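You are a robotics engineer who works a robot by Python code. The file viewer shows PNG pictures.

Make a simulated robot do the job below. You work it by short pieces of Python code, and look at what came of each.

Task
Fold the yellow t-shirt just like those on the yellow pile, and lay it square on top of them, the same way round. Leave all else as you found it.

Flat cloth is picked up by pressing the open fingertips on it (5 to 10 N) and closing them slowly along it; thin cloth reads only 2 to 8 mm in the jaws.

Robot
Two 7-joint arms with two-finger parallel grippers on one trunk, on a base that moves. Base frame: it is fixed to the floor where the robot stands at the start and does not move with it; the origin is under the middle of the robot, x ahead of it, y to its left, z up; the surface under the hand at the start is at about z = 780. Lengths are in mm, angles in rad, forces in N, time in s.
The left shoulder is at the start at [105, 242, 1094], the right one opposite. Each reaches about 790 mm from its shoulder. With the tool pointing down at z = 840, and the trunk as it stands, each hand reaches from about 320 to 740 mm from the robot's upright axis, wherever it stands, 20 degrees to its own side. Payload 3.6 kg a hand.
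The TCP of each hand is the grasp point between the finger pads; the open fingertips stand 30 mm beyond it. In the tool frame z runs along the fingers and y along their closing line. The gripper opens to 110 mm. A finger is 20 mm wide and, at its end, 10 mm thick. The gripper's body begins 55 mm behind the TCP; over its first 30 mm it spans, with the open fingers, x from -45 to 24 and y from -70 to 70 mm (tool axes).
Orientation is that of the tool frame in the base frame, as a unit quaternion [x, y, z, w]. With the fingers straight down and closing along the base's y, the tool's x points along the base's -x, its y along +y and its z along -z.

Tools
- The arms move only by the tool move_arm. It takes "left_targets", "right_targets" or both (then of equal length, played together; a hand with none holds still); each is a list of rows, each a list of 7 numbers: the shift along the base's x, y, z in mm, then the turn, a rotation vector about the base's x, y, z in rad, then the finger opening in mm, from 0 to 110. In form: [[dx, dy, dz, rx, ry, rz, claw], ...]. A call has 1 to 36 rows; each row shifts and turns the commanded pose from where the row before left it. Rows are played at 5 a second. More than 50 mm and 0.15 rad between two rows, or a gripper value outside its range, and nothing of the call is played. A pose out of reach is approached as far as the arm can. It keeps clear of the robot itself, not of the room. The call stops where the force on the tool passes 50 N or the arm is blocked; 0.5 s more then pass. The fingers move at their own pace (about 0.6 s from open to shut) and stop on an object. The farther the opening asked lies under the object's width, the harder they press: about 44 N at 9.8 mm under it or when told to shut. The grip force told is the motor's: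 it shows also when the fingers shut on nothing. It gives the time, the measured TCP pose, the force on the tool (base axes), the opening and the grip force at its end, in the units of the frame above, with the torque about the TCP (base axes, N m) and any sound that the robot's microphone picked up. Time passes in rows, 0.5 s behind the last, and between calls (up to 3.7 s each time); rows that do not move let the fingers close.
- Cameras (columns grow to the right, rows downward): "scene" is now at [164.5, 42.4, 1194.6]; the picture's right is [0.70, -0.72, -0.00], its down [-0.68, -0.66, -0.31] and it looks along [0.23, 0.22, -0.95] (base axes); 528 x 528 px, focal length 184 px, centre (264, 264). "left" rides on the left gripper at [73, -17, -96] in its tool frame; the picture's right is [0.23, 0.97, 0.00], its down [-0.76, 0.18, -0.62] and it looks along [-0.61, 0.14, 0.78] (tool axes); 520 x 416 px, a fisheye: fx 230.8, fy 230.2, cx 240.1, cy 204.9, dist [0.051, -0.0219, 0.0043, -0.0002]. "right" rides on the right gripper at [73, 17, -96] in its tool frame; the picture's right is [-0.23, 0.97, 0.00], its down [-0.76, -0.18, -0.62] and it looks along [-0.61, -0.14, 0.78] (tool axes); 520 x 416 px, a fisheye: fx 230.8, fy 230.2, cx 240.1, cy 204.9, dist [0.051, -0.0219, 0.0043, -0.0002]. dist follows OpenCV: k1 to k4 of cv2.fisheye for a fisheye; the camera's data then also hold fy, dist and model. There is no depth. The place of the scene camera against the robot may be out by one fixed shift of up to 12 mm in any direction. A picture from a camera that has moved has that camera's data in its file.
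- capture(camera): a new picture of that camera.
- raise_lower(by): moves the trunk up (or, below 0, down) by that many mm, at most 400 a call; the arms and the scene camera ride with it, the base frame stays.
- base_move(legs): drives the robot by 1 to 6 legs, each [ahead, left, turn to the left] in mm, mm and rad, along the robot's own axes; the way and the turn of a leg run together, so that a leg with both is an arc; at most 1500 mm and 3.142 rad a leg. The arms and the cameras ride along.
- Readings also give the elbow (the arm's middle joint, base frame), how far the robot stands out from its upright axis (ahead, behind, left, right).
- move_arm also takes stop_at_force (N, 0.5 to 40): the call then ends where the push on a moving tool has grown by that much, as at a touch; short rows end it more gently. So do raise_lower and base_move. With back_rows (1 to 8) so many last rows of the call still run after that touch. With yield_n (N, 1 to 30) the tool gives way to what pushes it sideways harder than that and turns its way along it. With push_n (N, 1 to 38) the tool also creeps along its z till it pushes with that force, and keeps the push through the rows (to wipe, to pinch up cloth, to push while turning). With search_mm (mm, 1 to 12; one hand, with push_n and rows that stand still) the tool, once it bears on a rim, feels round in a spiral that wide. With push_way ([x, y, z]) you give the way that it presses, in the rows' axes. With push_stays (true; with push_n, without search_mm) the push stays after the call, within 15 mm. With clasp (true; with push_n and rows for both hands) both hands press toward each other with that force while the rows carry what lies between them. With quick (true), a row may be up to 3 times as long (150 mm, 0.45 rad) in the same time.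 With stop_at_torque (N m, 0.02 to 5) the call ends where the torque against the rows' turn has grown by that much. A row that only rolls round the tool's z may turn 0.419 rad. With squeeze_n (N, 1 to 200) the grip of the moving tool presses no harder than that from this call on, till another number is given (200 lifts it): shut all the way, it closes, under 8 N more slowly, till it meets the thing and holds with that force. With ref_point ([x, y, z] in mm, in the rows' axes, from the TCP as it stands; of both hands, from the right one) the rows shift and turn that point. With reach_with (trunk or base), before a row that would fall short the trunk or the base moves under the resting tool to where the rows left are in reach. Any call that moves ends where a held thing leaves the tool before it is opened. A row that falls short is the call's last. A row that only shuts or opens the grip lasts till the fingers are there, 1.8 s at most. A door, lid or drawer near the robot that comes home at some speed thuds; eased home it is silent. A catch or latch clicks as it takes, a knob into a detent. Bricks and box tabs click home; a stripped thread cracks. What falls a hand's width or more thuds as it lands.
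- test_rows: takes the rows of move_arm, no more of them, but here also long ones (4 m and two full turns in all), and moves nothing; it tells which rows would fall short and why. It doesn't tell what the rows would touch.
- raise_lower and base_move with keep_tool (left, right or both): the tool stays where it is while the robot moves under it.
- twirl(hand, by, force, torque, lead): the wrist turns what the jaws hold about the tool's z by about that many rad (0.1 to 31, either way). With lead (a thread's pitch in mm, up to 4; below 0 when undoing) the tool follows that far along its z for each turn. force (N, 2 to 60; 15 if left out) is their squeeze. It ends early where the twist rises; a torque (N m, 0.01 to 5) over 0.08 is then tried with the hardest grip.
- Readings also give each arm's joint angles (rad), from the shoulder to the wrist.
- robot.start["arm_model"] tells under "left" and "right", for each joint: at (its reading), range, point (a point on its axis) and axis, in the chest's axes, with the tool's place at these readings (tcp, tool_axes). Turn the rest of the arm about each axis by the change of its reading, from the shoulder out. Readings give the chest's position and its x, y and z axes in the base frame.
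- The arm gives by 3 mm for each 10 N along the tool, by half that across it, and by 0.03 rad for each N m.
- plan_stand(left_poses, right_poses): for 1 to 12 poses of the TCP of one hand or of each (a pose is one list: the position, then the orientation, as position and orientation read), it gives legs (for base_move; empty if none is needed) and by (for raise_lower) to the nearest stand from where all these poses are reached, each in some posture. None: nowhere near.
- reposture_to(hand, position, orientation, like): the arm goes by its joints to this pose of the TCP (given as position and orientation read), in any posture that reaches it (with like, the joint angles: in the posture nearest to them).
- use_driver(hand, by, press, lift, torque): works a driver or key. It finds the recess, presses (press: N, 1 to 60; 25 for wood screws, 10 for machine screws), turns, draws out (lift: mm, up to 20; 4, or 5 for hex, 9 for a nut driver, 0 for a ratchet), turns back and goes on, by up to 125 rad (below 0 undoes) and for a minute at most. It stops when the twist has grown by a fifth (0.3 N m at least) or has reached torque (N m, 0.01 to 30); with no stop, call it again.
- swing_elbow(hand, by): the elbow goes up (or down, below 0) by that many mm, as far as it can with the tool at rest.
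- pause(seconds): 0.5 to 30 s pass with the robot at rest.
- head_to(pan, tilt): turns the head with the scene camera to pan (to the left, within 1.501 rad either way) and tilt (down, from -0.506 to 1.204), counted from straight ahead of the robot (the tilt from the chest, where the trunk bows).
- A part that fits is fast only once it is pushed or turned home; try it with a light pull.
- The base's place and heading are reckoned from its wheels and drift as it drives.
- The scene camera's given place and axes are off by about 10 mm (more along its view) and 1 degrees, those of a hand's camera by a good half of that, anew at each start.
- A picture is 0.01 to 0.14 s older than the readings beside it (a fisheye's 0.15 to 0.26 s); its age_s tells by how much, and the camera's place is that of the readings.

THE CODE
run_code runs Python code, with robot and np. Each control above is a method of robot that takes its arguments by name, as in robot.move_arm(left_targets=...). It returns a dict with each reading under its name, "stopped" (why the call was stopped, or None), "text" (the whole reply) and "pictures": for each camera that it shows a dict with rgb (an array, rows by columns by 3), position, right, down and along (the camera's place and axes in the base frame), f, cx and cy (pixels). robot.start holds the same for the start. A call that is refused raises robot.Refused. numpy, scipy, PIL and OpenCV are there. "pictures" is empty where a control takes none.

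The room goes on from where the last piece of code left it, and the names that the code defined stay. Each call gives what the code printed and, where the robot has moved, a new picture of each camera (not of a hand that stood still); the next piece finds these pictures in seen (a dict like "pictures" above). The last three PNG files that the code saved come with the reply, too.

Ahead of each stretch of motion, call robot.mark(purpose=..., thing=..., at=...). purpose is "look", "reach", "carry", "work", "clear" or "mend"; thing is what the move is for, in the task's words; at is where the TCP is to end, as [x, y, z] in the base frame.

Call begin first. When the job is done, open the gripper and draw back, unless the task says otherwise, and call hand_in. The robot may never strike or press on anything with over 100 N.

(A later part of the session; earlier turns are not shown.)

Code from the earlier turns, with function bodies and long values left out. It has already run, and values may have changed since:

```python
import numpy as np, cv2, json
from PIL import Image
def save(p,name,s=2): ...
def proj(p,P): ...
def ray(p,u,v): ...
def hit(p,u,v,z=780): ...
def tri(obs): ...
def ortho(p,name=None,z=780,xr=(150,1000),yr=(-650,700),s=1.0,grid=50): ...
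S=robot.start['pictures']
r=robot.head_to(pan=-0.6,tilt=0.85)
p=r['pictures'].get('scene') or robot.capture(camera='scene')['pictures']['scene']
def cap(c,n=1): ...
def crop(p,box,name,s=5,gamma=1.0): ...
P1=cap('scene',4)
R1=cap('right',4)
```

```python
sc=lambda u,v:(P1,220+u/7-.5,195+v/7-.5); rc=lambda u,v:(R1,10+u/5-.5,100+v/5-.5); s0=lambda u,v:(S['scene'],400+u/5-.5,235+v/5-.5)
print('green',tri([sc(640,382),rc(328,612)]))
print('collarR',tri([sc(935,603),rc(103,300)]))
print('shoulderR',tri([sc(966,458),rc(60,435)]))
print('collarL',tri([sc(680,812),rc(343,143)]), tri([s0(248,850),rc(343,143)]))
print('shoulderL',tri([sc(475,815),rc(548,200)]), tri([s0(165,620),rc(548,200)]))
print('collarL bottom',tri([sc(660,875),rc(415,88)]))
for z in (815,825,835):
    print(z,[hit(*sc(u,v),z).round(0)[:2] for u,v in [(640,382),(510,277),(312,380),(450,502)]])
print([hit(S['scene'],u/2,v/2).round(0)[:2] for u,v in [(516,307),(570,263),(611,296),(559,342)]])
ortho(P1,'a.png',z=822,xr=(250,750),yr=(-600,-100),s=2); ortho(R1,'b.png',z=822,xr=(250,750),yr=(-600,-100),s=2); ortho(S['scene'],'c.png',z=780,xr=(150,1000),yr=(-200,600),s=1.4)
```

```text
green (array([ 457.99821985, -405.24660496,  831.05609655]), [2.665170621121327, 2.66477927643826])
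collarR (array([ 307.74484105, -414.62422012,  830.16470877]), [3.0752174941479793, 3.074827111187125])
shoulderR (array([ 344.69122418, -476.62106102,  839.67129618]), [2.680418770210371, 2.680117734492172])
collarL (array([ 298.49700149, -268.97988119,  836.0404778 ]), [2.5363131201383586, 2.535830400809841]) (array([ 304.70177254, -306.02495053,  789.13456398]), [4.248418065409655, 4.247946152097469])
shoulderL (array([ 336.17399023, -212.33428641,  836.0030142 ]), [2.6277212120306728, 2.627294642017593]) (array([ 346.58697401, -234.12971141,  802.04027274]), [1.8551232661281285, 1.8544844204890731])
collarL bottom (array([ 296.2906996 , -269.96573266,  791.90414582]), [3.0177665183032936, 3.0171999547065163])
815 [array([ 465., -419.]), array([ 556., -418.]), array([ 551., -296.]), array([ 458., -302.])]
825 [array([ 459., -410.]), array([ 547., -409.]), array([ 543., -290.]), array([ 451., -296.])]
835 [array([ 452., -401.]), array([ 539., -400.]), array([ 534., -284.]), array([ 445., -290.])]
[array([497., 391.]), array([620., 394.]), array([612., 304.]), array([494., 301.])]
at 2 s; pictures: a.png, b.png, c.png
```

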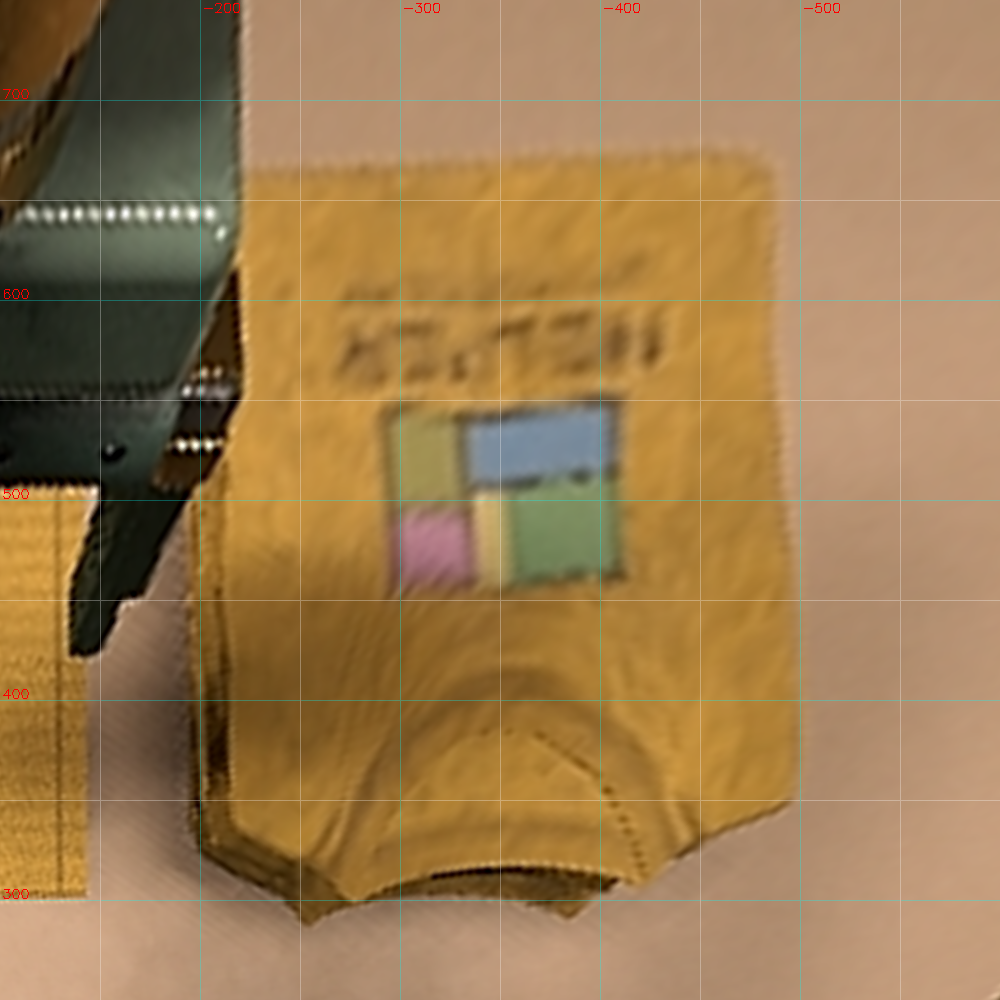

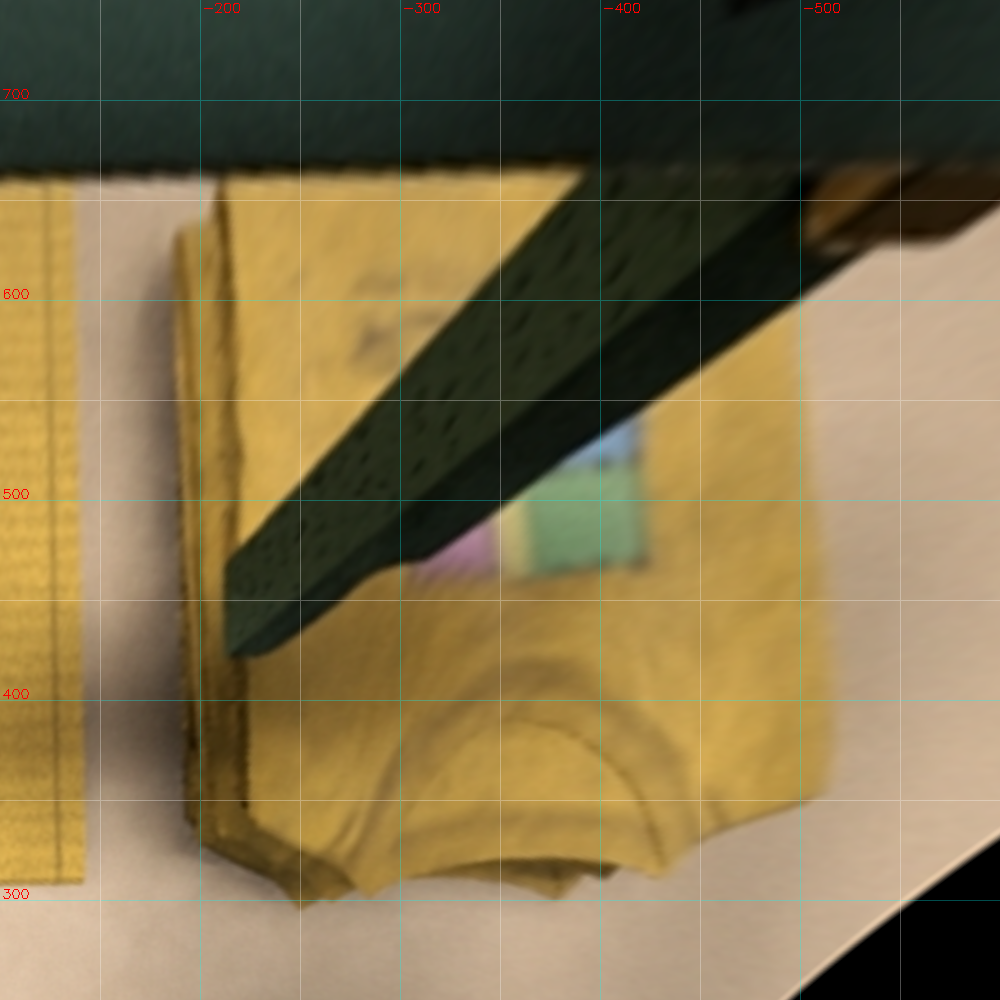

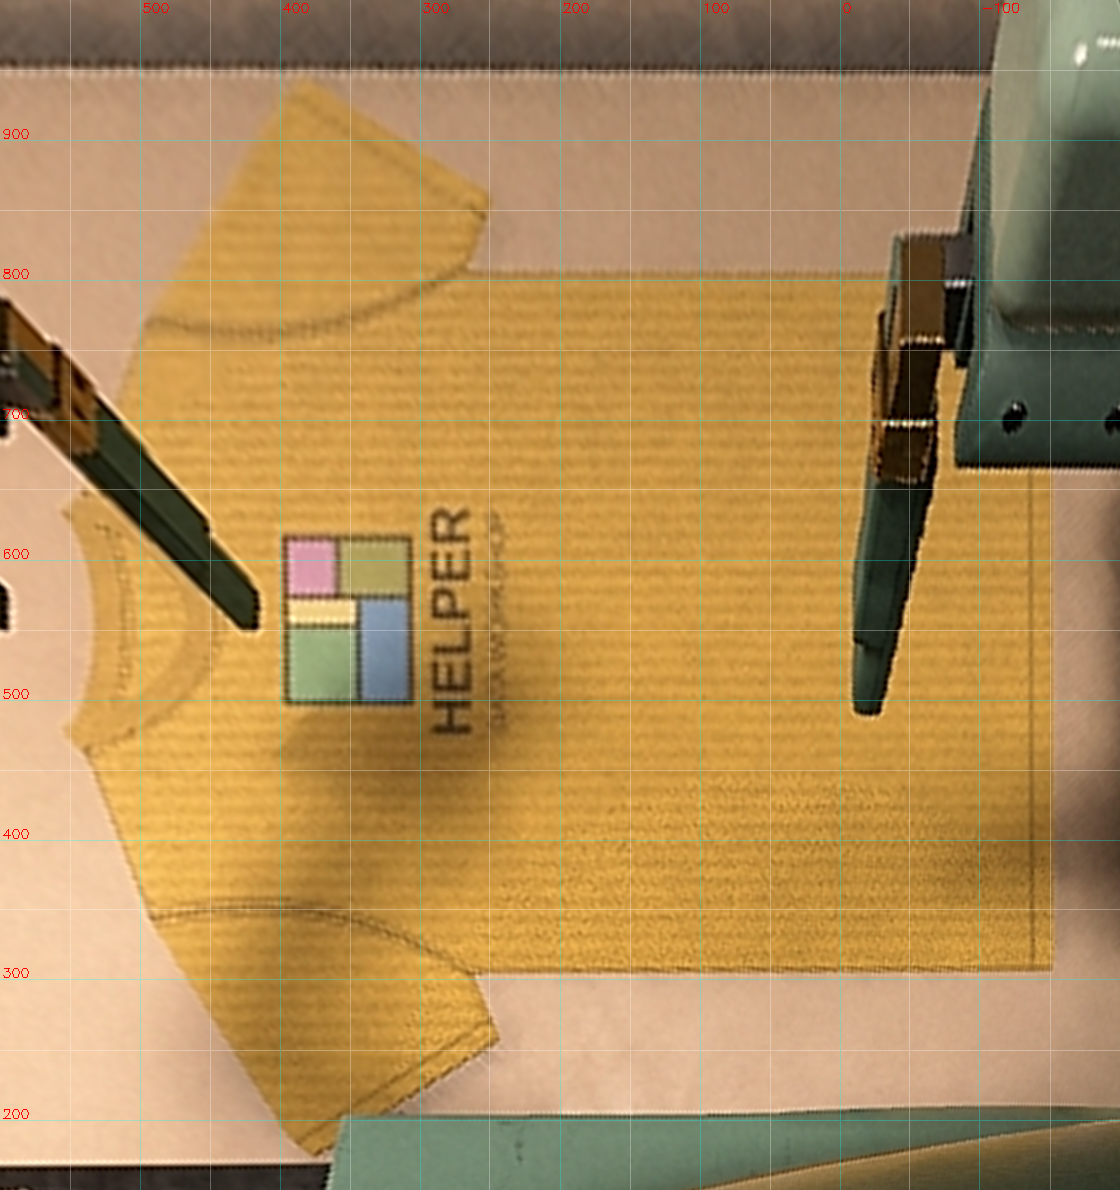

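```python
from scipy.spatial.transform import Rotation as Rot, Slerp
DOWN=Rot.from_quat([0,1,0,0])
def ori(yaw,lean_x=0.0,lean_y=0.0):
    # lean_x>0: the wrist leans toward +x ; lean_y>0: wrist leans toward +y
    return Rot.from_rotvec([-lean_y,0,0])*Rot.from_rotvec([0,lean_x,0])*Rot.from_rotvec([0,0,yaw])*DOWN
last=r
def pose(h): return np.array(last[h+'_position'],float),Rot.from_quat(last[h+'_orientation'])
def longrows(h,wps):
    p,R=pose(h); rows=[]
    for q,Q,g in wps:
        rows.append([*(np.array(q,float)-p),*(Q*R.inv()).as_rotvec(),g]); p=np.array(q,float); R=Q
    return [[float(v) for v in x] for x in rows]
def test(L=None,Rr=None):
    kw={}
    if L: kw['left_targets']=longrows('left',L)
    if Rr: kw['right_targets']=longrows('right',Rr)
    t=robot.test_rows(**kw); return t['text']
H=np.pi/2
for yl,yr in [(-H,-H),(H,H)]:
    seq=[(417,880,0),(417,812,0),(640,1075,0),(480,940,-0.2),(345,820,-0.4),(345,900,-0.2),(625,880,0),(625,812,0),(390,1075,0),(630,820,0.35)]
    L=[((x,315,z),ori(yl,t),50) for x,z,t in seq]; Rr=[((x,-315,z),ori(yr,t),50) for x,z,t in seq]
    print(yl,yr,test(L,Rr))
```

```text
-1.5707963267948966 -1.5707963267948966 left hand would fall short: row 3, 5, 6, 10 (row 3: joint 2 at its end (1 is at the shoulder); short by 6.0 mm and 0.0 rad; another posture of the arm reaches the last pose; with reach_with the robot looks for a place from which the rows are in reach)
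right hand would fall short: row 5, 6 (row 5: joint 4 at its end (1 is at the shoulder); short by 63.0 mm and 0.07 rad; another posture of the arm reaches the last pose; with reach_with the robot looks for a place from which the rows are in reach)
1.5707963267948966 1.5707963267948966 left hand would fall short: row 3, 5, 6, 10 (row 3: joint 2 at its end (1 is at the shoulder); short by 6.0 mm and 0.0 rad; another posture of the arm reaches the last pose; with reach_with the robot looks for a place from which the rows are in reach)
right hand would fall short: row 1, 2, 3, 4, 5, 6, 7, 8, 9, 10 (row 1: joint 7 at its end (1 is at the shoulder); short by 147.0 mm and 0.75 rad; another posture of the arm reaches the last pose; with reach_with the robot looks for a place from which the rows are in reach)
at 2 s; pictures: scene
```

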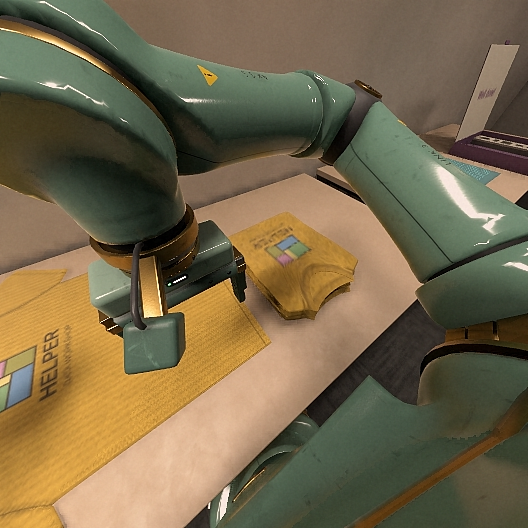

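```python
from scipy.optimize import least_squares
AM=robot.start['arm_model']
def fk(h,q,chest=None):
    m=AM[h]; R=np.eye(3); t=np.zeros(3); pts=[]
    for i in range(7):
        a=np.array(m['axis'][i]); a/=np.linalg.norm(a); c=np.array(m['point'][i])
        pts.append(R@c+t)
        Ri=Rot.from_rotvec(a*(q[i]-m['at'][i])).as_matrix()
        t=R@(c-Ri@c)+t; R=R@Ri
    P=R@np.array(m['tcp'])+t; T=R@np.array(m['tool_axes']).T
    cp,ca=chest or (np.array(last['chest position']),np.array(last['chest axes']).T)
    return ca@P+cp, ca@T, [ca@x+cp for x in pts]
for h in ('left','right'):
    P,T,pts=fk(h,last[h+'_joint angles']); print(P.round(1),Rot.from_matrix(T).as_quat().round(3),pts[3].round(0))
def ik(h,P,R,q0,chest=None,w=1.0):
    rg=np.array(AM[h]['range'])
    def f(q):
        p,T,_=fk(h,q,chest)
        return np.r_[p-P,200*(Rot.from_matrix(T)*R.inv()).as_rotvec(),w*(q-q0)]
    s=least_squares(f,np.clip(q0,rg[:,0]+.03,rg[:,1]-.03),bounds=(rg[:,0]+.02,rg[:,1]-.02))
    return s.x,np.linalg.norm(s.fun[:6])
rng=np.random.default_rng(0)
for h,y in (('left',315),('right',-315)):
  for yaw in (-H,H):
    print(h,yaw)
    rg=np.array(AM[h]['range']); out=[]
    for i in range(14):
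        q0=rng.uniform(rg[:,0],rg[:,1]); q0[:2]=[1.5,0.7]; q0[3]=2
        q,e=ik(h,np.array([417,y,880]),ori(yaw),q0,w=.3)
        if e<2: out.append((q.round(2).tolist(),fk(h,q)[2][3].round(0).tolist()))
    for o in sorted(out): print('  ',o)
```

```text
[444.3 359.6 946.1] [-0.001  1.     0.001  0.004] [ 210.  505. 1227.]
[ 344.6  -44.8 1017. ] [-0.004  1.    -0.    -0.   ] [ 400. -325. 1161.]
left -1.5707963267948966
   ([-0.55, 2.07, 0.54, 2.21, -1.83, 1.32, 2.13], [239.0, 508.0, 1192.0])
   ([-0.42, 2.22, 0.34, 2.21, 2.08, -1.11, -0.37], [247.0, 484.0, 1233.0])
   ([-0.32, 2.55, 0.08, 2.21, -1.28, 0.71, 2.12], [269.0, 415.0, 1297.0])
   ([0.86, 1.06, -0.52, 2.21, -2.82, 2.52, 1.45], [222.0, 506.0, 973.0])
left 1.5707963267948966
   ([1.03, 1.16, -0.75, 2.21, 2.21, -2.27, -2.98], [222.0, 520.0, 1008.0])
   ([1.08, 1.18, -0.81, 2.21, -2.53, 2.22, -1.45], [222.0, 522.0, 1016.0])
   ([2.31, 1.2, -2.23, 2.21, 2.06, -1.57, 2.98], [231.0, 525.0, 1142.0])
   ([2.56, 1.1, -2.55, 2.21, 2.05, -1.37, 2.9], [237.0, 512.0, 1183.0])
right -1.5707963267948966
   ([1.98, 1.26, -1.84, 2.21, -2.14, 1.74, -1.16], [227.0, -530.0, 1106.0])
   ([2.31, 1.2, -2.24, 2.21, 2.06, -1.57, 2.98], [231.0, -525.0, 1143.0])
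   ([2.31, 1.2, -2.24, 2.21, 2.06, -1.57, 2.98], [231.0, -525.0, 1143.0])
   ([2.31, 1.2, -2.24, 2.21, 2.06, -1.57, 2.98], [231.0, -525.0, 1143.0])
   ([2.47, 1.14, -2.43, 2.21, -1.92, 1.45, -1.04], [234.0, -518.0, 1166.0])
right 1.5707963267948966
   ([0.86, 1.05, -0.52, 2.21, 2.32, -2.53, 0.31], [223.0, -506.0, 973.0])
   ([0.9, 1.08, -0.57, 2.21, 2.29, -2.45, 0.27], [222.0, -510.0, 982.0])
   ([1.54, 1.26, -1.35, 2.21, -2.29, 1.94, 1.88], [224.0, -531.0, 1067.0])
   ([1.81, 1.27, -1.66, 2.21, 2.09, -1.82, -0.05], [226.0, -531.0, 1091.0])
   ([1.84, 1.27, -1.69, 2.21, 2.09, -1.8, -0.06], [226.0, -531.0, 1094.0])
   ([1.95, 1.26, -1.82, 2.21, 2.08, -1.75, -0.08], [227.0, -530.0, 1104.0])
   ([1.98, 1.26, -1.84, 2.21, 2.08, -1.74, -0.08], [227.0, -530.0, 1106.0])
   ([2.03, 1.25, -1.9, 2.21, 2.08, -1.72, -0.09], [227.0, -530.0, 1111.0])
at 2 s; pictures: none, as the robot has not moved
```

```python
def PS(L,Rr):
    f=lambda W:[[*map(float,p),*map(float,R.as_quat())] for p,R in W]
    t=robot.plan_stand(left_poses=f(L),right_poses=f(Rr)); return t['text']
for xn,l1,l2 in [(345,-.3,.25),(370,-.2,.15),(320,-.3,.3),(300,-.2,.3)]:
    seq=[(417,812,0),(xn+290,1075,0),(xn,820,l1),(xn+280,812,0),(xn+40,1075,0),(xn+285,820,l2)]
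    print(xn,PS([((x,495,z),ori(-H,t)) for x,z,t in seq],[((x,-132,z),ori(-H,t)) for x,z,t in seq]))
```

```text
345 legs: None
by: None
370 legs: None
by: None
320 legs: None
by: None
300 legs: None
by: None
at 2 s; pictures: scene
```

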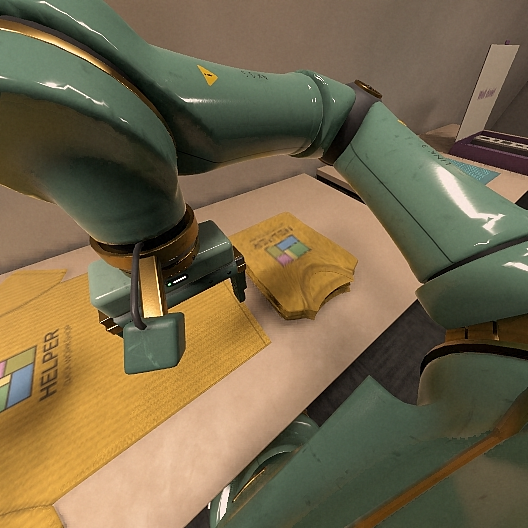

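```python
xn=345
for seq in ([(417,812,0),(xn+290,1075,0),(xn,820,-.3)],[(xn+280,812,0),(xn+40,1075,0),(xn+285,820,.25)],[(417,812,0)],[(417,812,0),(640,812,0)]):
    print(seq,PS([((x,495,z),ori(-H,t)) for x,z,t in seq],[((x,-132,z),ori(-H,t)) for x,z,t in seq]).replace('\n',' '))
cp=np.array(last['chest position']); ca=np.array(last['chest axes']).T
for dz in (0,100):
  for z,l in ((815,0),(820,-.3),(820,.3),(1075,0),(1075,-.3)):
    ok=[]
    for x in range(240,780,15):
        q,e=ik('right',np.array([x,-315,z]),ori(-H,l),np.array([1.9,1.0,-1.7,2,-2.1,1.8,-1.1]),chest=(cp+[0,0,dz],ca),w=.1)
        if e<1: ok.append(x)
    print(dz,z,l,min(ok),max(ok))
```

```text
[(417, 812, 0), (635, 1075, 0), (345, 820, -0.3)] legs: [[75.0, 150.0, 0.0]] by: 100.0
[(625, 812, 0), (385, 1075, 0), (630, 820, 0.25)] legs: [] by: -200.0
[(417, 812, 0)] legs: [] by: 0.0
[(417, 812, 0), (640, 812, 0)] legs: [] by: -200.0
0 815 0 330 690
0 820 -0.3 390 750
0 820 0.3 270 630
0 1075 0 270 675
0 1075 -0.3 345 735
100 815 0 255 660
100 820 -0.3 375 720
100 820 0.3 240 615
100 1075 0 330 690
100 1075 -0.3 390 750
at 2 s; pictures: scene
```

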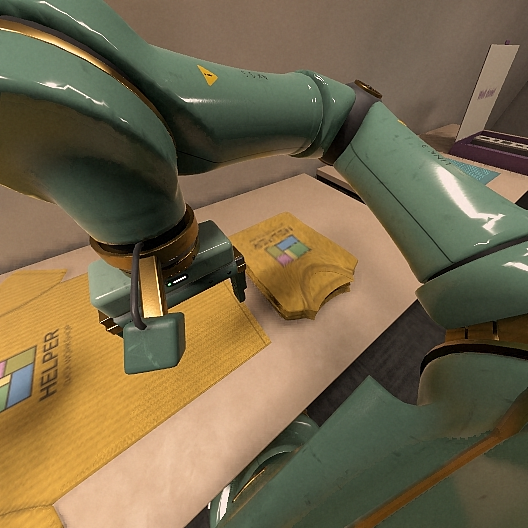

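```python
robot.mark(purpose="reach",thing="yellow t-shirt",at=[444,542,945])
last=robot.base_move(legs=[[0,182,0]])
print(last['text'])
robot.mark(purpose="look",thing="yellow t-shirt",at=[444,542,945])
last=robot.head_to(pan=0.0,tilt=0.95)
P2=cap('scene',2); R2=cap('right',2); L2=cap('left',2)
ortho(P2,'a.png'); ortho(R2,'b.png'); ortho(L2,'c.png')
```

```text
clock: 4.1
left_position: [445.7, 536.5, 945.4]
left_orientation: [0.0, 1.0, 0.001, 0.003]
left_ft_force: [0.2, 0.1, -0.2]
left_moment: [-0.01, 0.03, 0.0]
left_opening: 109.9
left_gripper_force: 0.1
left_joint angles: [-0.267, 2.1, 0.394, 2.058, 2.318, -1.435, 1.077]
left_elbow: [210.9, 682.9, 1226.9]
right_position: [345.7, 131.7, 1016.6]
right_orientation: [-0.003, 1.0, -0.001, -0.001]
right_ft_force: [0.1, -0.2, -0.2]
right_moment: [0.03, 0.02, 0.0]
right_opening: 109.9
right_gripper_force: 0.0
right_joint angles: [2.014, 0.361, -1.347, 2.178, -1.96, 2.1, -2.005]
right_elbow: [399.0, -147.9, 1161.1]
trunk travel left (down, up): [-212.0, 552.0]
robot x, y, heading: [4.1, 178.7, -0.006]
stands out: [500.0, 270.0, 580.0, 390.0]
chest position: [87.0, 177.1, 1098.4]
chest axes: [[0.9711, -0.0018, -0.2385], [0.0019, 1.0, 0.0002], [0.2385, -0.0006, 0.9711]]
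head pan, tilt: [-0.602, 0.85]
at 5 s; pictures: scene, right, left, a.png, b.png, c.png
```

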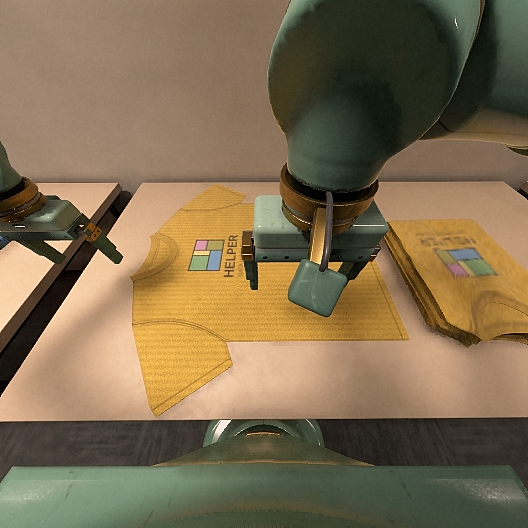

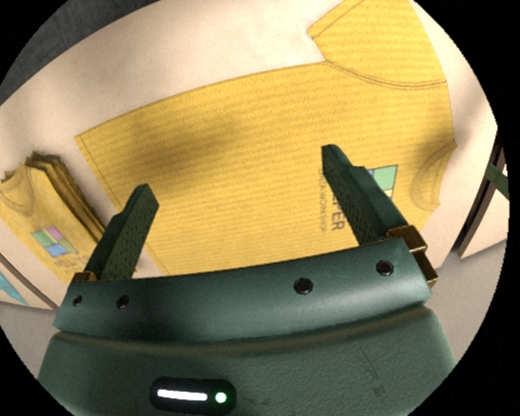

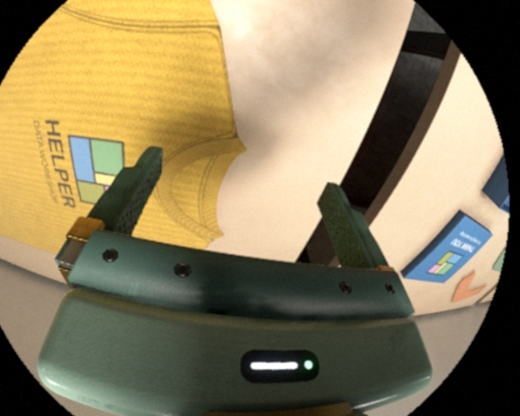

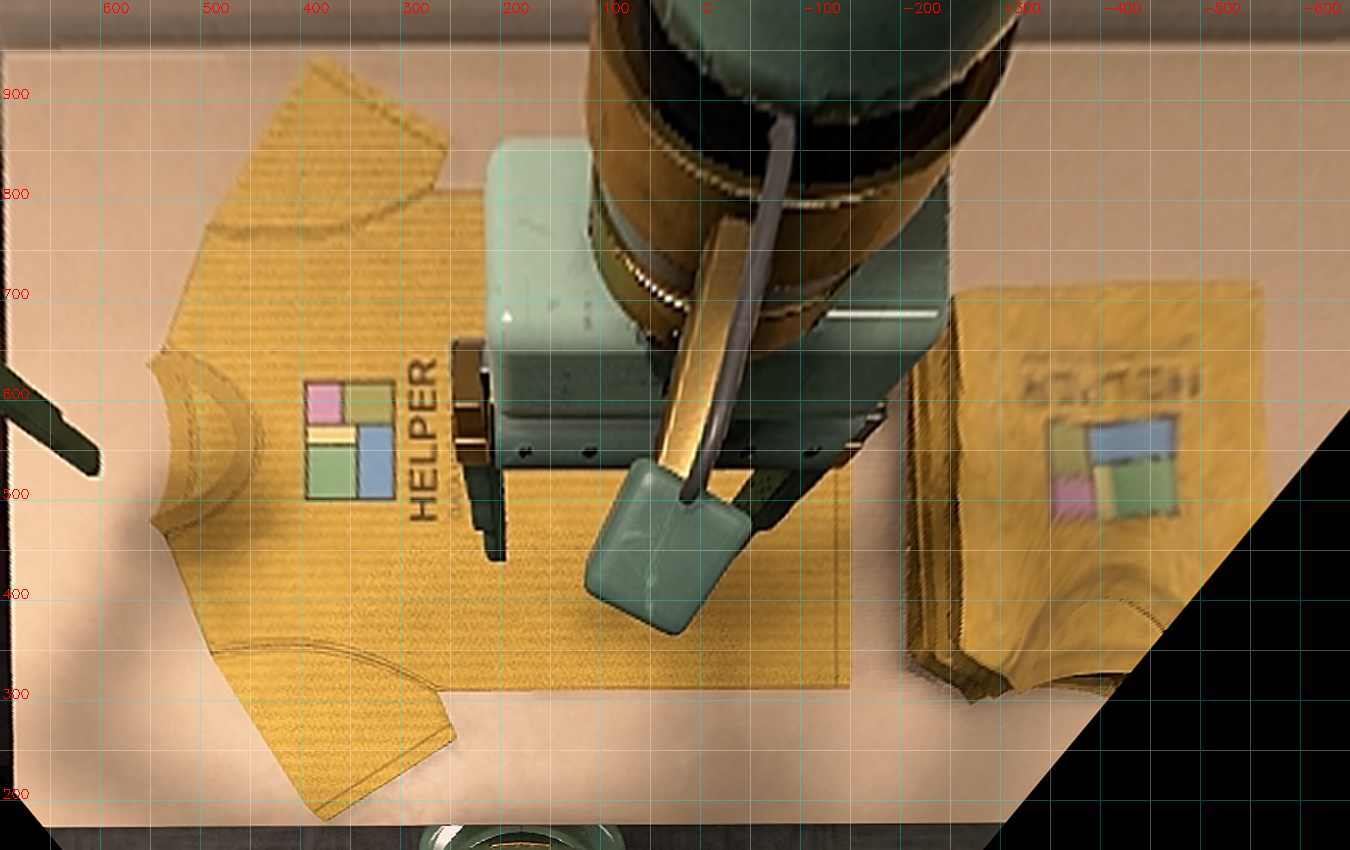

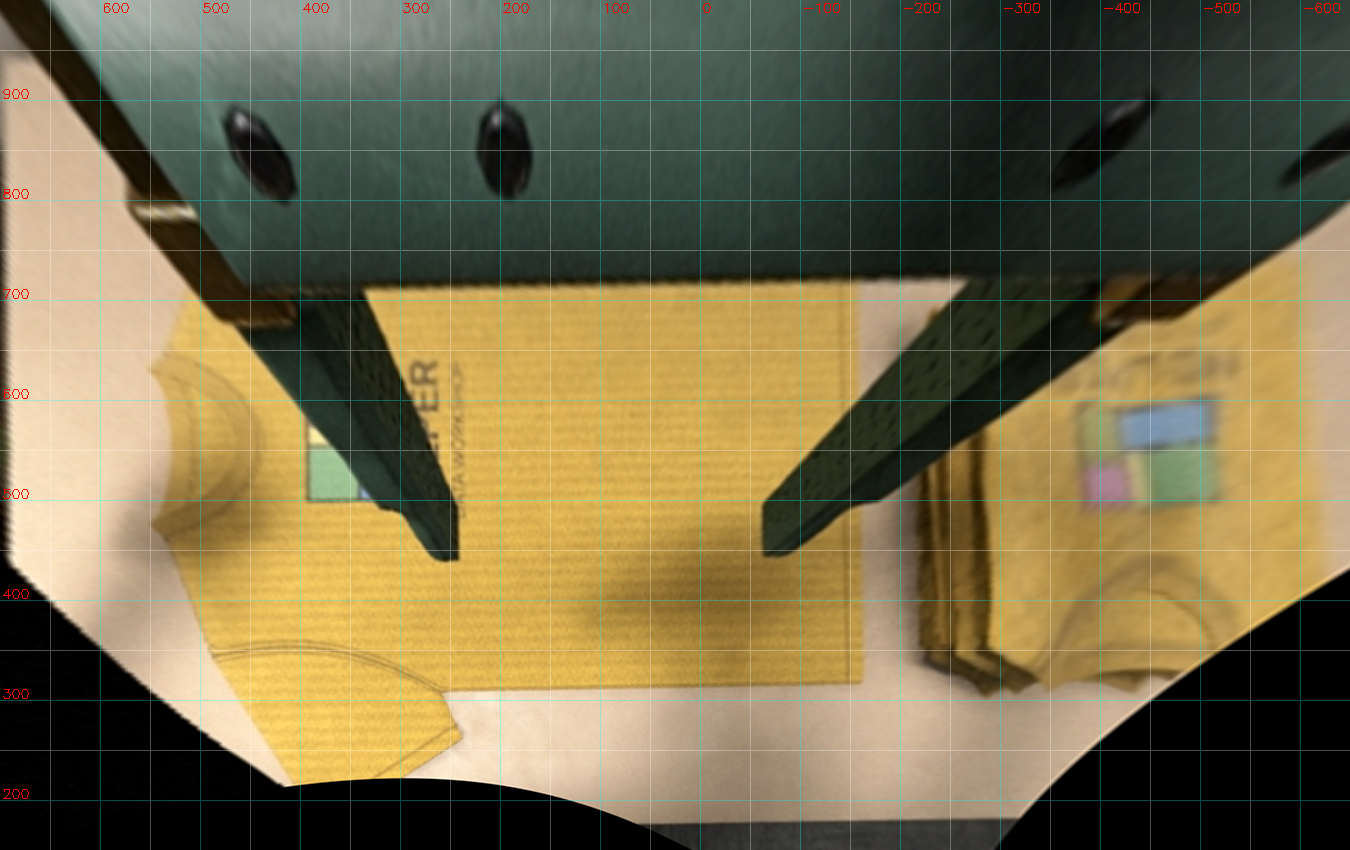

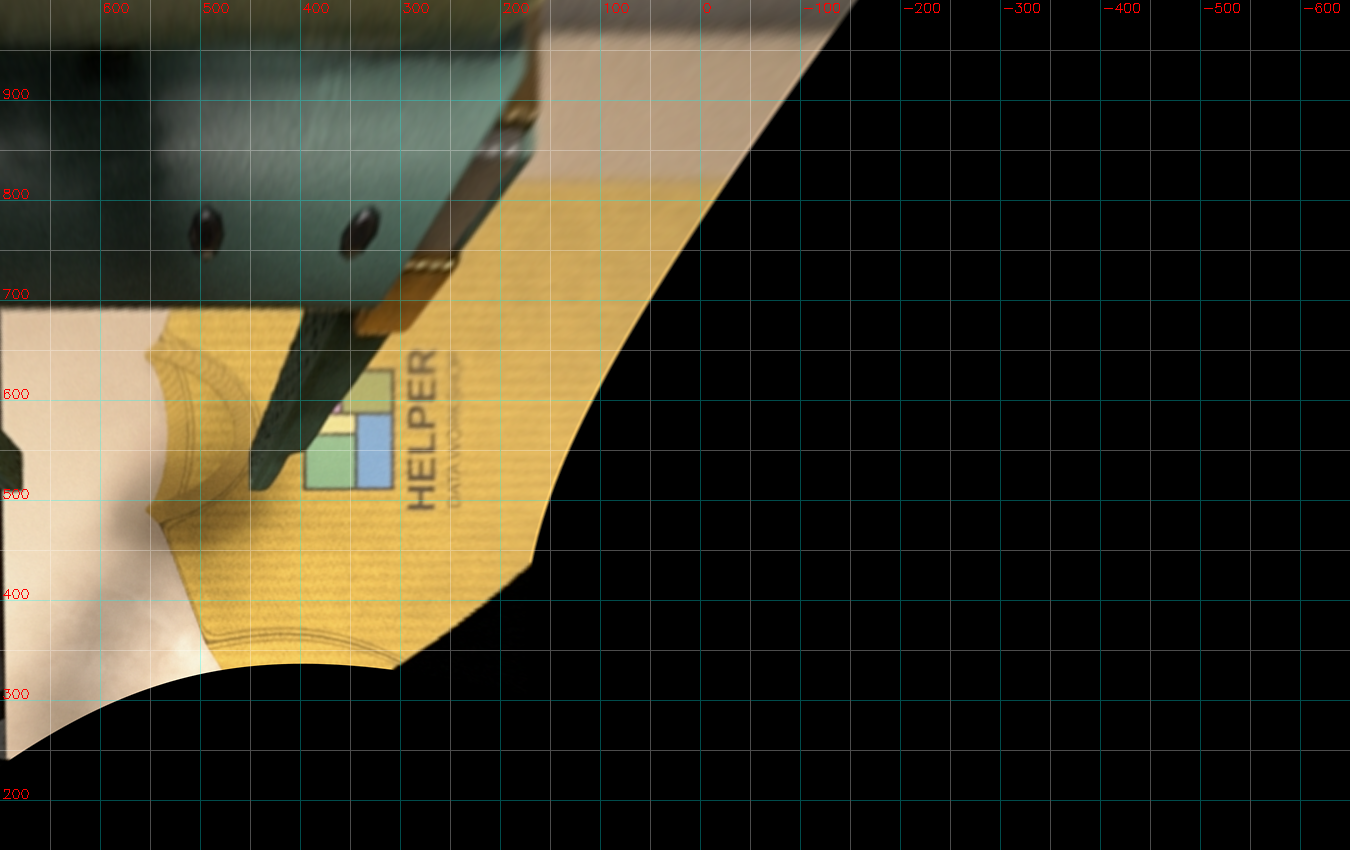

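```python
def ncc(a,b):
    a=a.astype(float); b=b.astype(float)
    a=a/a.sum(2,keepdims=True); b=b/b.sum(2,keepdims=True)
    a-=a.mean((0,1)); b-=b.mean((0,1)); return (a*b).sum()/np.sqrt((a*a).sum()*(b*b).sum())
for z in range(810,850,4):
    k=dict(z=z,xr=(430,560),yr=(-430,-270),s=1,grid=0)
    print(z,round(ncc(ortho(P1,**k),ortho(P2,**k)),3),round(ncc(ortho(R2,**k),ortho(P2,**k)),3),round(ncc(ortho(R2,**k),ortho(P1,**k)),3))
print(P1['position'],P2['position'])
a=ortho(P2,z=830,xr=(250,750),yr=(-550,-150),s=2); b=ortho(R2,z=830,xr=(250,750),yr=(-550,-150),s=2)
Image.fromarray(np.hstack([a,b])).save('a.png')
crop(P2,(375,205,528,360),'b.png',7,0.75)
crop(R2,(0,135,150,290),'c.png',7,0.75)
```

```text
810 0.888 0.803 0.69
814 0.914 0.766 0.667
818 0.946 0.721 0.658
822 0.972 0.7 0.679
826 0.987 0.712 0.731
830 0.988 0.738 0.792
834 0.971 0.766 0.845
838 0.942 0.795 0.877
842 0.905 0.822 0.882
846 0.863 0.849 0.855
[ 200.2  -54.2 1226.4] [ 210.   177.3 1217.1]
at 5 s; pictures: a.png, b.png, c.png
```

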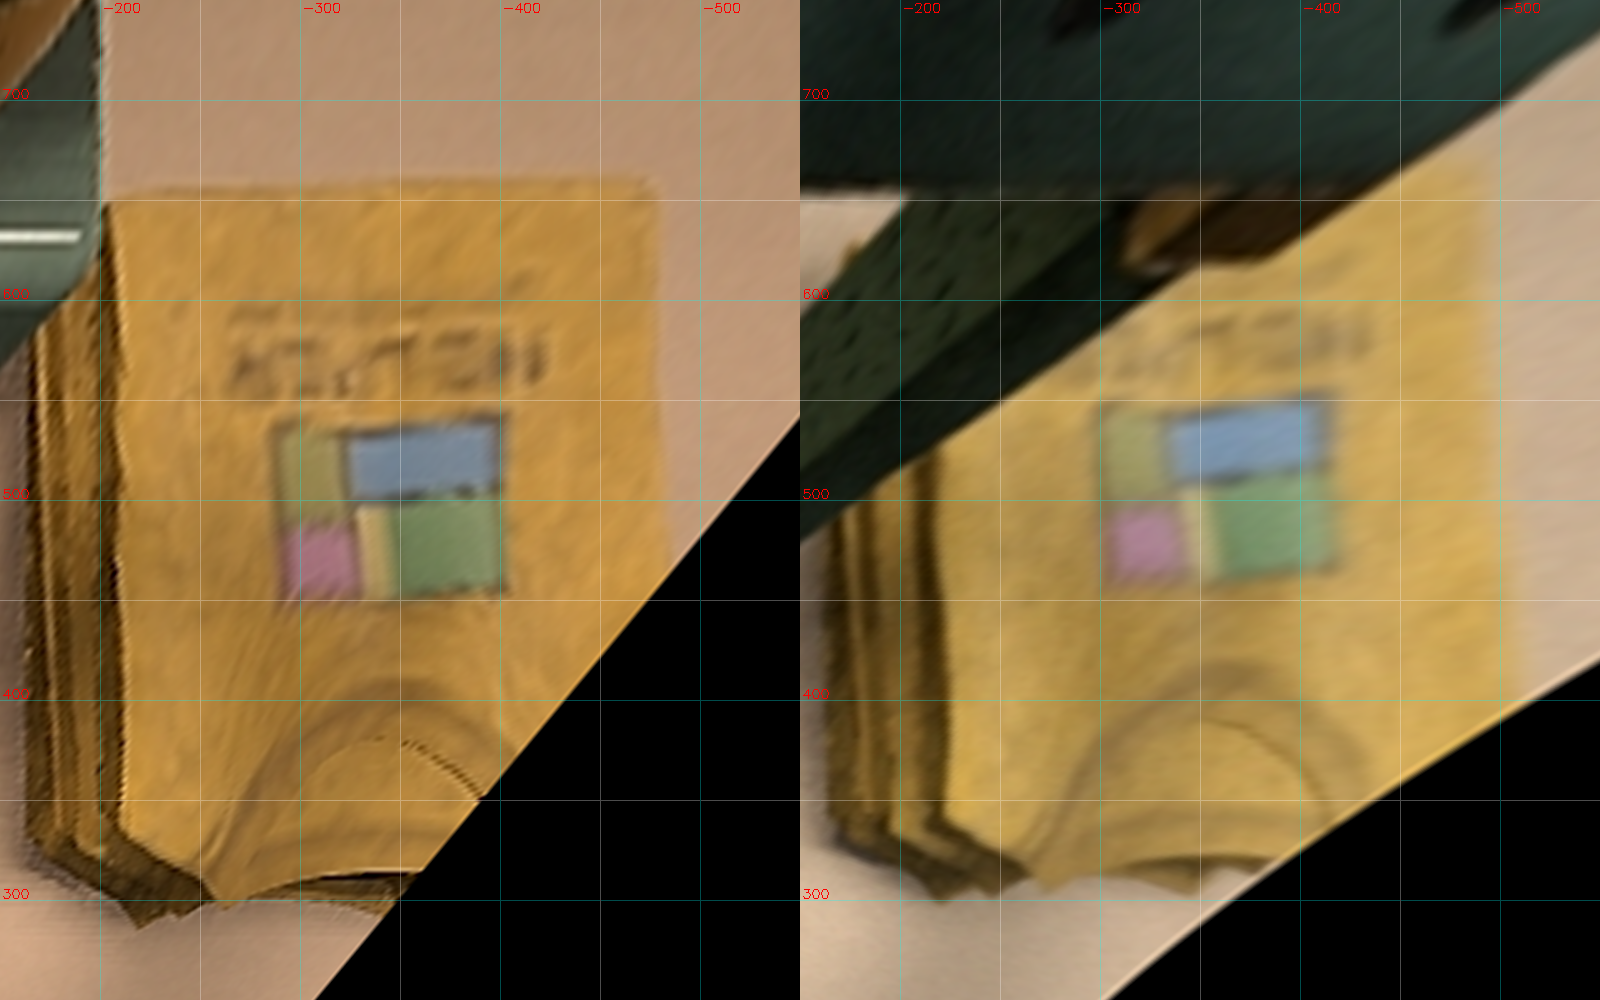

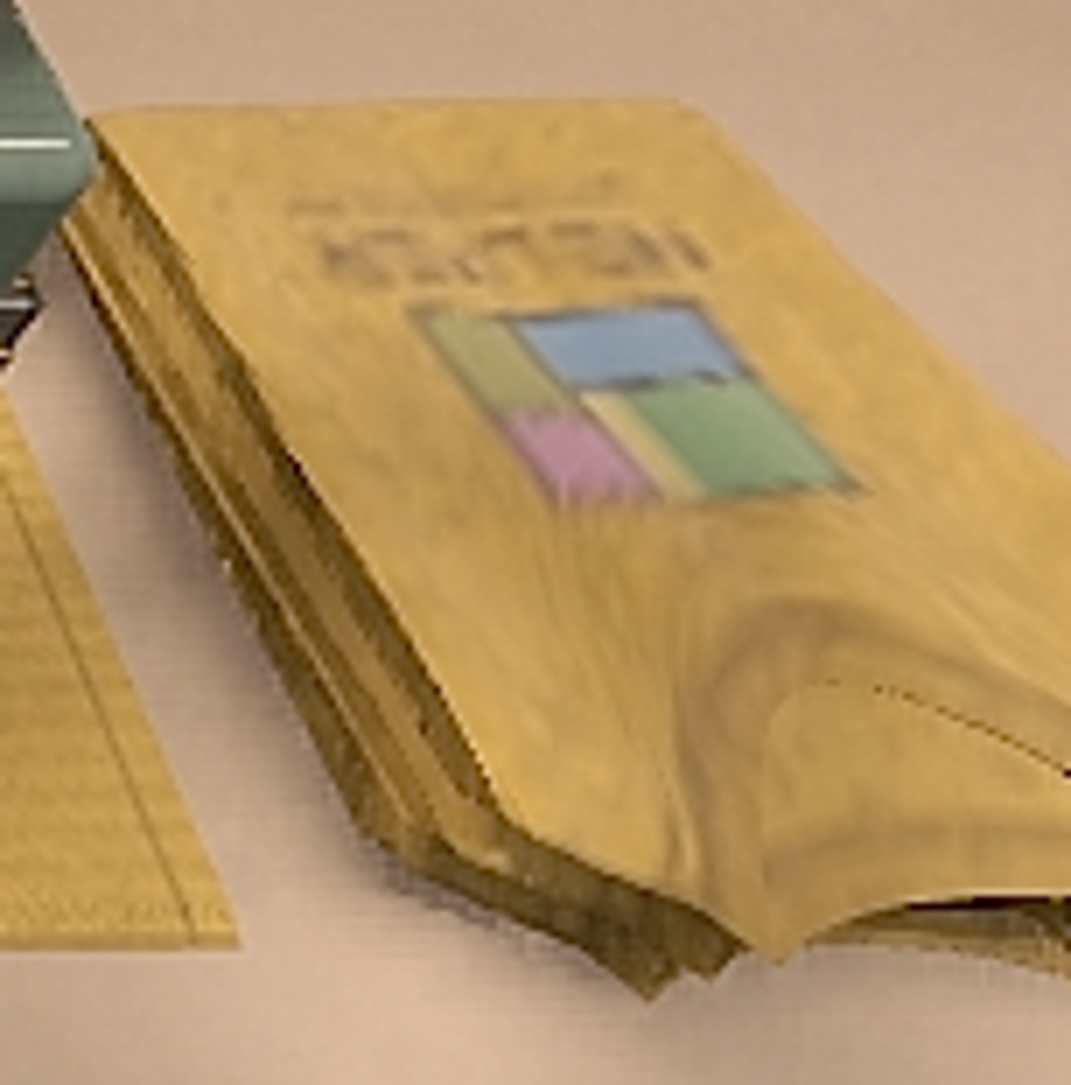

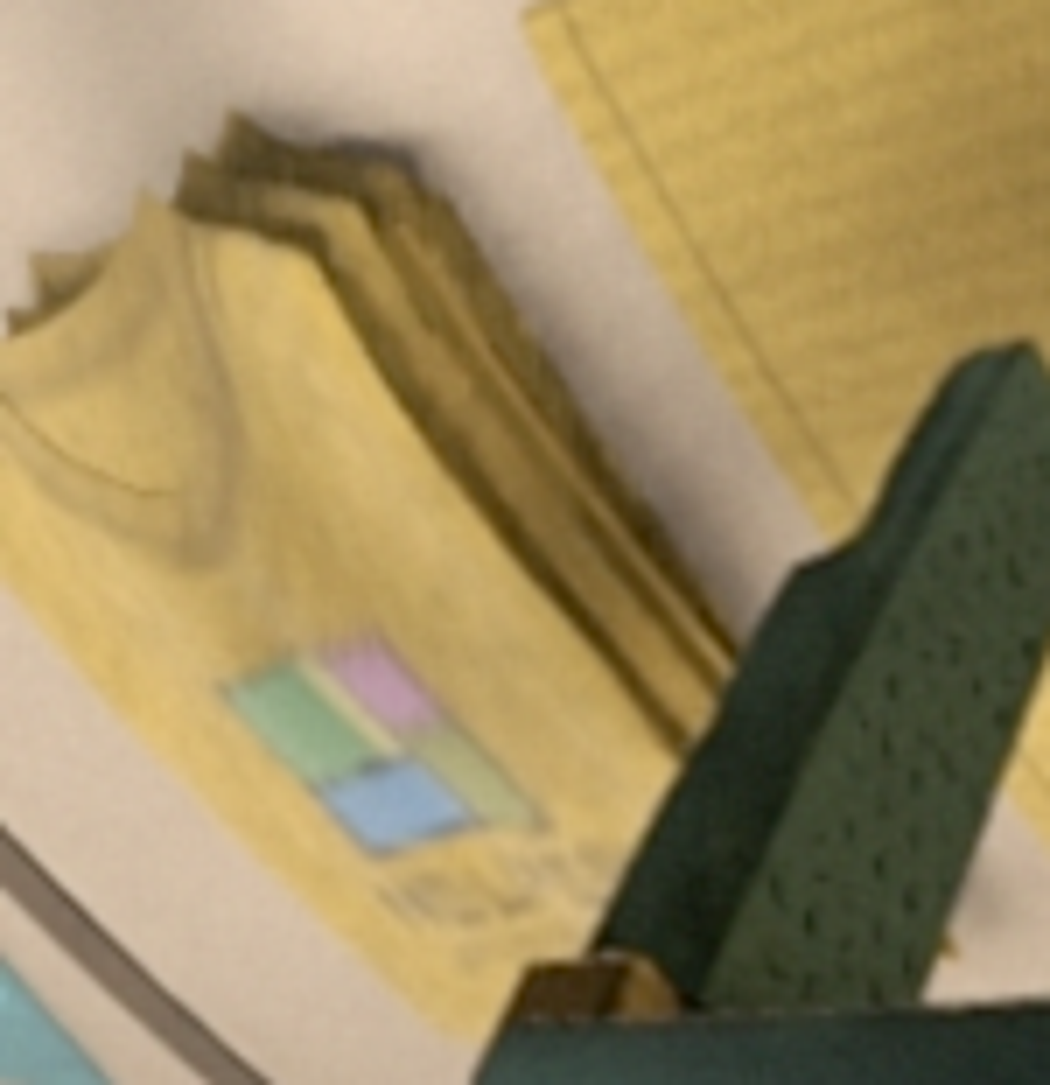

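```python
from scipy.interpolate import PchipInterpolator
def path(h,wps,ts,n,ease=True):
    p0,R0=pose(h); g0=G[h]
    P=np.array([p0]+[np.array(w[0],float) for w in wps]); Rs=Rot.concatenate([R0]+[w[1] for w in wps]); gs=np.array([g0]+[w[2] for w in wps],float)
    u=np.arange(1,n+1)/n
    if ease: u=0.5*u+0.5*(3*u**2-2*u**3)
    u=np.clip(u,0,1)
    Pi=PchipInterpolator(ts,P)(u); Ri=Slerp(ts,Rs)(u); gi=np.interp(u,ts,gs)
    rows=[]; p,R=p0,R0
    for i in range(n):
        rows.append([*(Pi[i]-p),*(Ri[i]*R.inv()).as_rotvec(),gi[i]]); p,R=Pi[i],Ri[i]
    return np.array(rows)
G={'left':110,'right':110}
def plan(L=None,Rr=None,step=40,rstep=0.13,nmin=2,ease=True):
    W={h:w for h,w in (('left',L),('right',Rr)) if w}
    seg=None
    for h,w in W.items():
        p,R=pose(h); d=[]
        for q,Q,g in w:
            d.append(max(np.linalg.norm(np.array(q)-p)/step,(Q*R.inv()).magnitude()/rstep,0.3)); p=np.array(q,float); R=Q
        seg=np.array(d) if seg is None else np.maximum(seg,d)
    ts=np.r_[0,np.cumsum(seg)]/seg.sum(); ts[-1]=1
    n=max(nmin,int(np.ceil(seg.sum())))
    while True:
        rows={h:path(h,w,ts,n,ease) for h,w in W.items()}
        if all(np.linalg.norm(r[:,:3],axis=1).max()<min(49.5,step*1.25) and np.linalg.norm(r[:,3:6],axis=1).max()<0.148 for r in rows.values()): break
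        n+=1
    return {h+'_targets':r.tolist() for h,r in rows.items()}
def show(t):
    print('t',t['clock'],'stopped:',t['stopped'])
    for h in ('left','right'):
        print(h,t[h+'_position'],'F',t[h+'_ft_force'],'open',t[h+'_opening'],'grip',t[h+'_gripper_force'],'q',t[h+'_joint angles'])
    for l in t['text'].split('\n'):
        if not l.startswith(('clock','left_','right_','trunk','robot x','stands','chest','head')): print('  *',l)
def run(kw,**o):
    global last
    last=robot.move_arm(**kw,**o)
    for k,v in kw.items(): G[k.split('_')[0]]=v[-1][6]
    show(last); return last
def go(L=None,Rr=None,step=40,rstep=0.13,nmin=2,check=True,**o):
    kw=plan(L,Rr,step,rstep,nmin)
    if check:
        t=robot.test_rows(**kw)['text']
        if 'short' in t and 'would fall short' in t: print('NOT RUN:',t); return None
    return run(kw,**o)
O1=ori(-H)
robot.mark(purpose="reach",thing="yellow t-shirt, near shoulder",at=[422,495,880])
last=robot.reposture_to(hand='left',position=[422,495,880],orientation=O1.as_quat().tolist(),like=[1.85,1.27,-1.7,2.21,2.09,-1.8,-0.06])
show(last)
robot.mark(purpose="reach",thing="yellow t-shirt, hem",at=[422,-130,880])
go(None,[((422,-130,880),O1,50)])
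```

```text
t 9.2 stopped: None
left [422.6, 495.3, 879.4] F [-0.4, 0.0, 0.3] open 109.9 grip 0.0 q [1.812, 1.267, -1.655, 2.197, 2.091, -1.82, -0.066]
right [345.7, 131.8, 1016.7] F [0.3, -0.1, -0.1] open 109.9 grip 0.1 q [2.016, 0.361, -1.346, 2.178, -1.958, 2.101, -2.005]
t 13.4 stopped: None
left [422.7, 495.0, 879.6] F [-0.4, -0.2, 0.0] open 109.9 grip 0.1 q [1.81, 1.267, -1.653, 2.197, 2.091, -1.82, -0.065]
right [422.0, -129.6, 879.4] F [0.3, 0.3, -0.1] open 49.6 grip 0.1 q [1.627, 1.234, -1.443, 2.206, -2.264, 1.908, -1.216]
  * right joints allow a turn about the tool's z of: [4.712, -1.745]
at 13 s; pictures: scene, right, left
```

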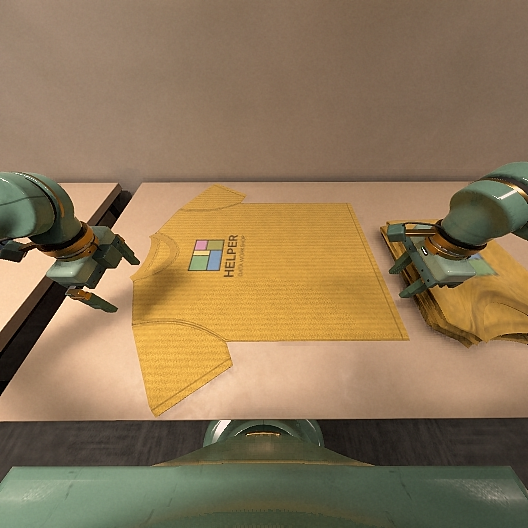

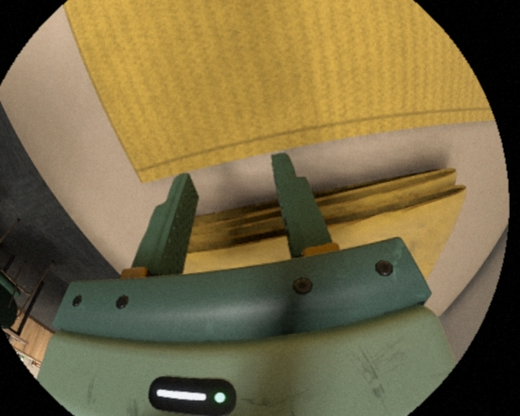

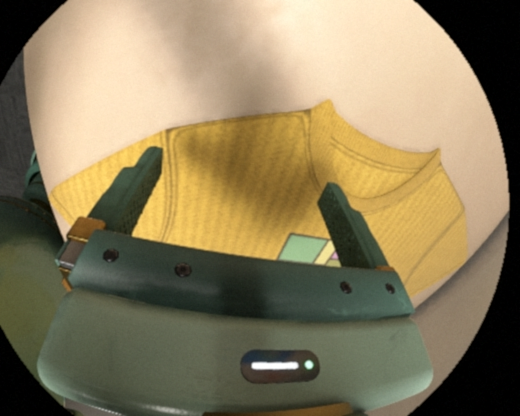

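```python
P3=cap('scene',3); R3=cap('right',3); L3=cap('left',3)
ortho(P3,'a.png',z=783)
a=ortho(L3,z=783,xr=(250,700),yr=(350,620),s=2); b=ortho(R3,z=783,xr=(250,700),yr=(-250,20),s=2)
Image.fromarray(np.hstack([a,b])).save('b.png')
crop(R3,(180,140,490,290),'c.png',5,0.7)
```

```text
at 13 s; pictures: a.png, b.png, c.png
```

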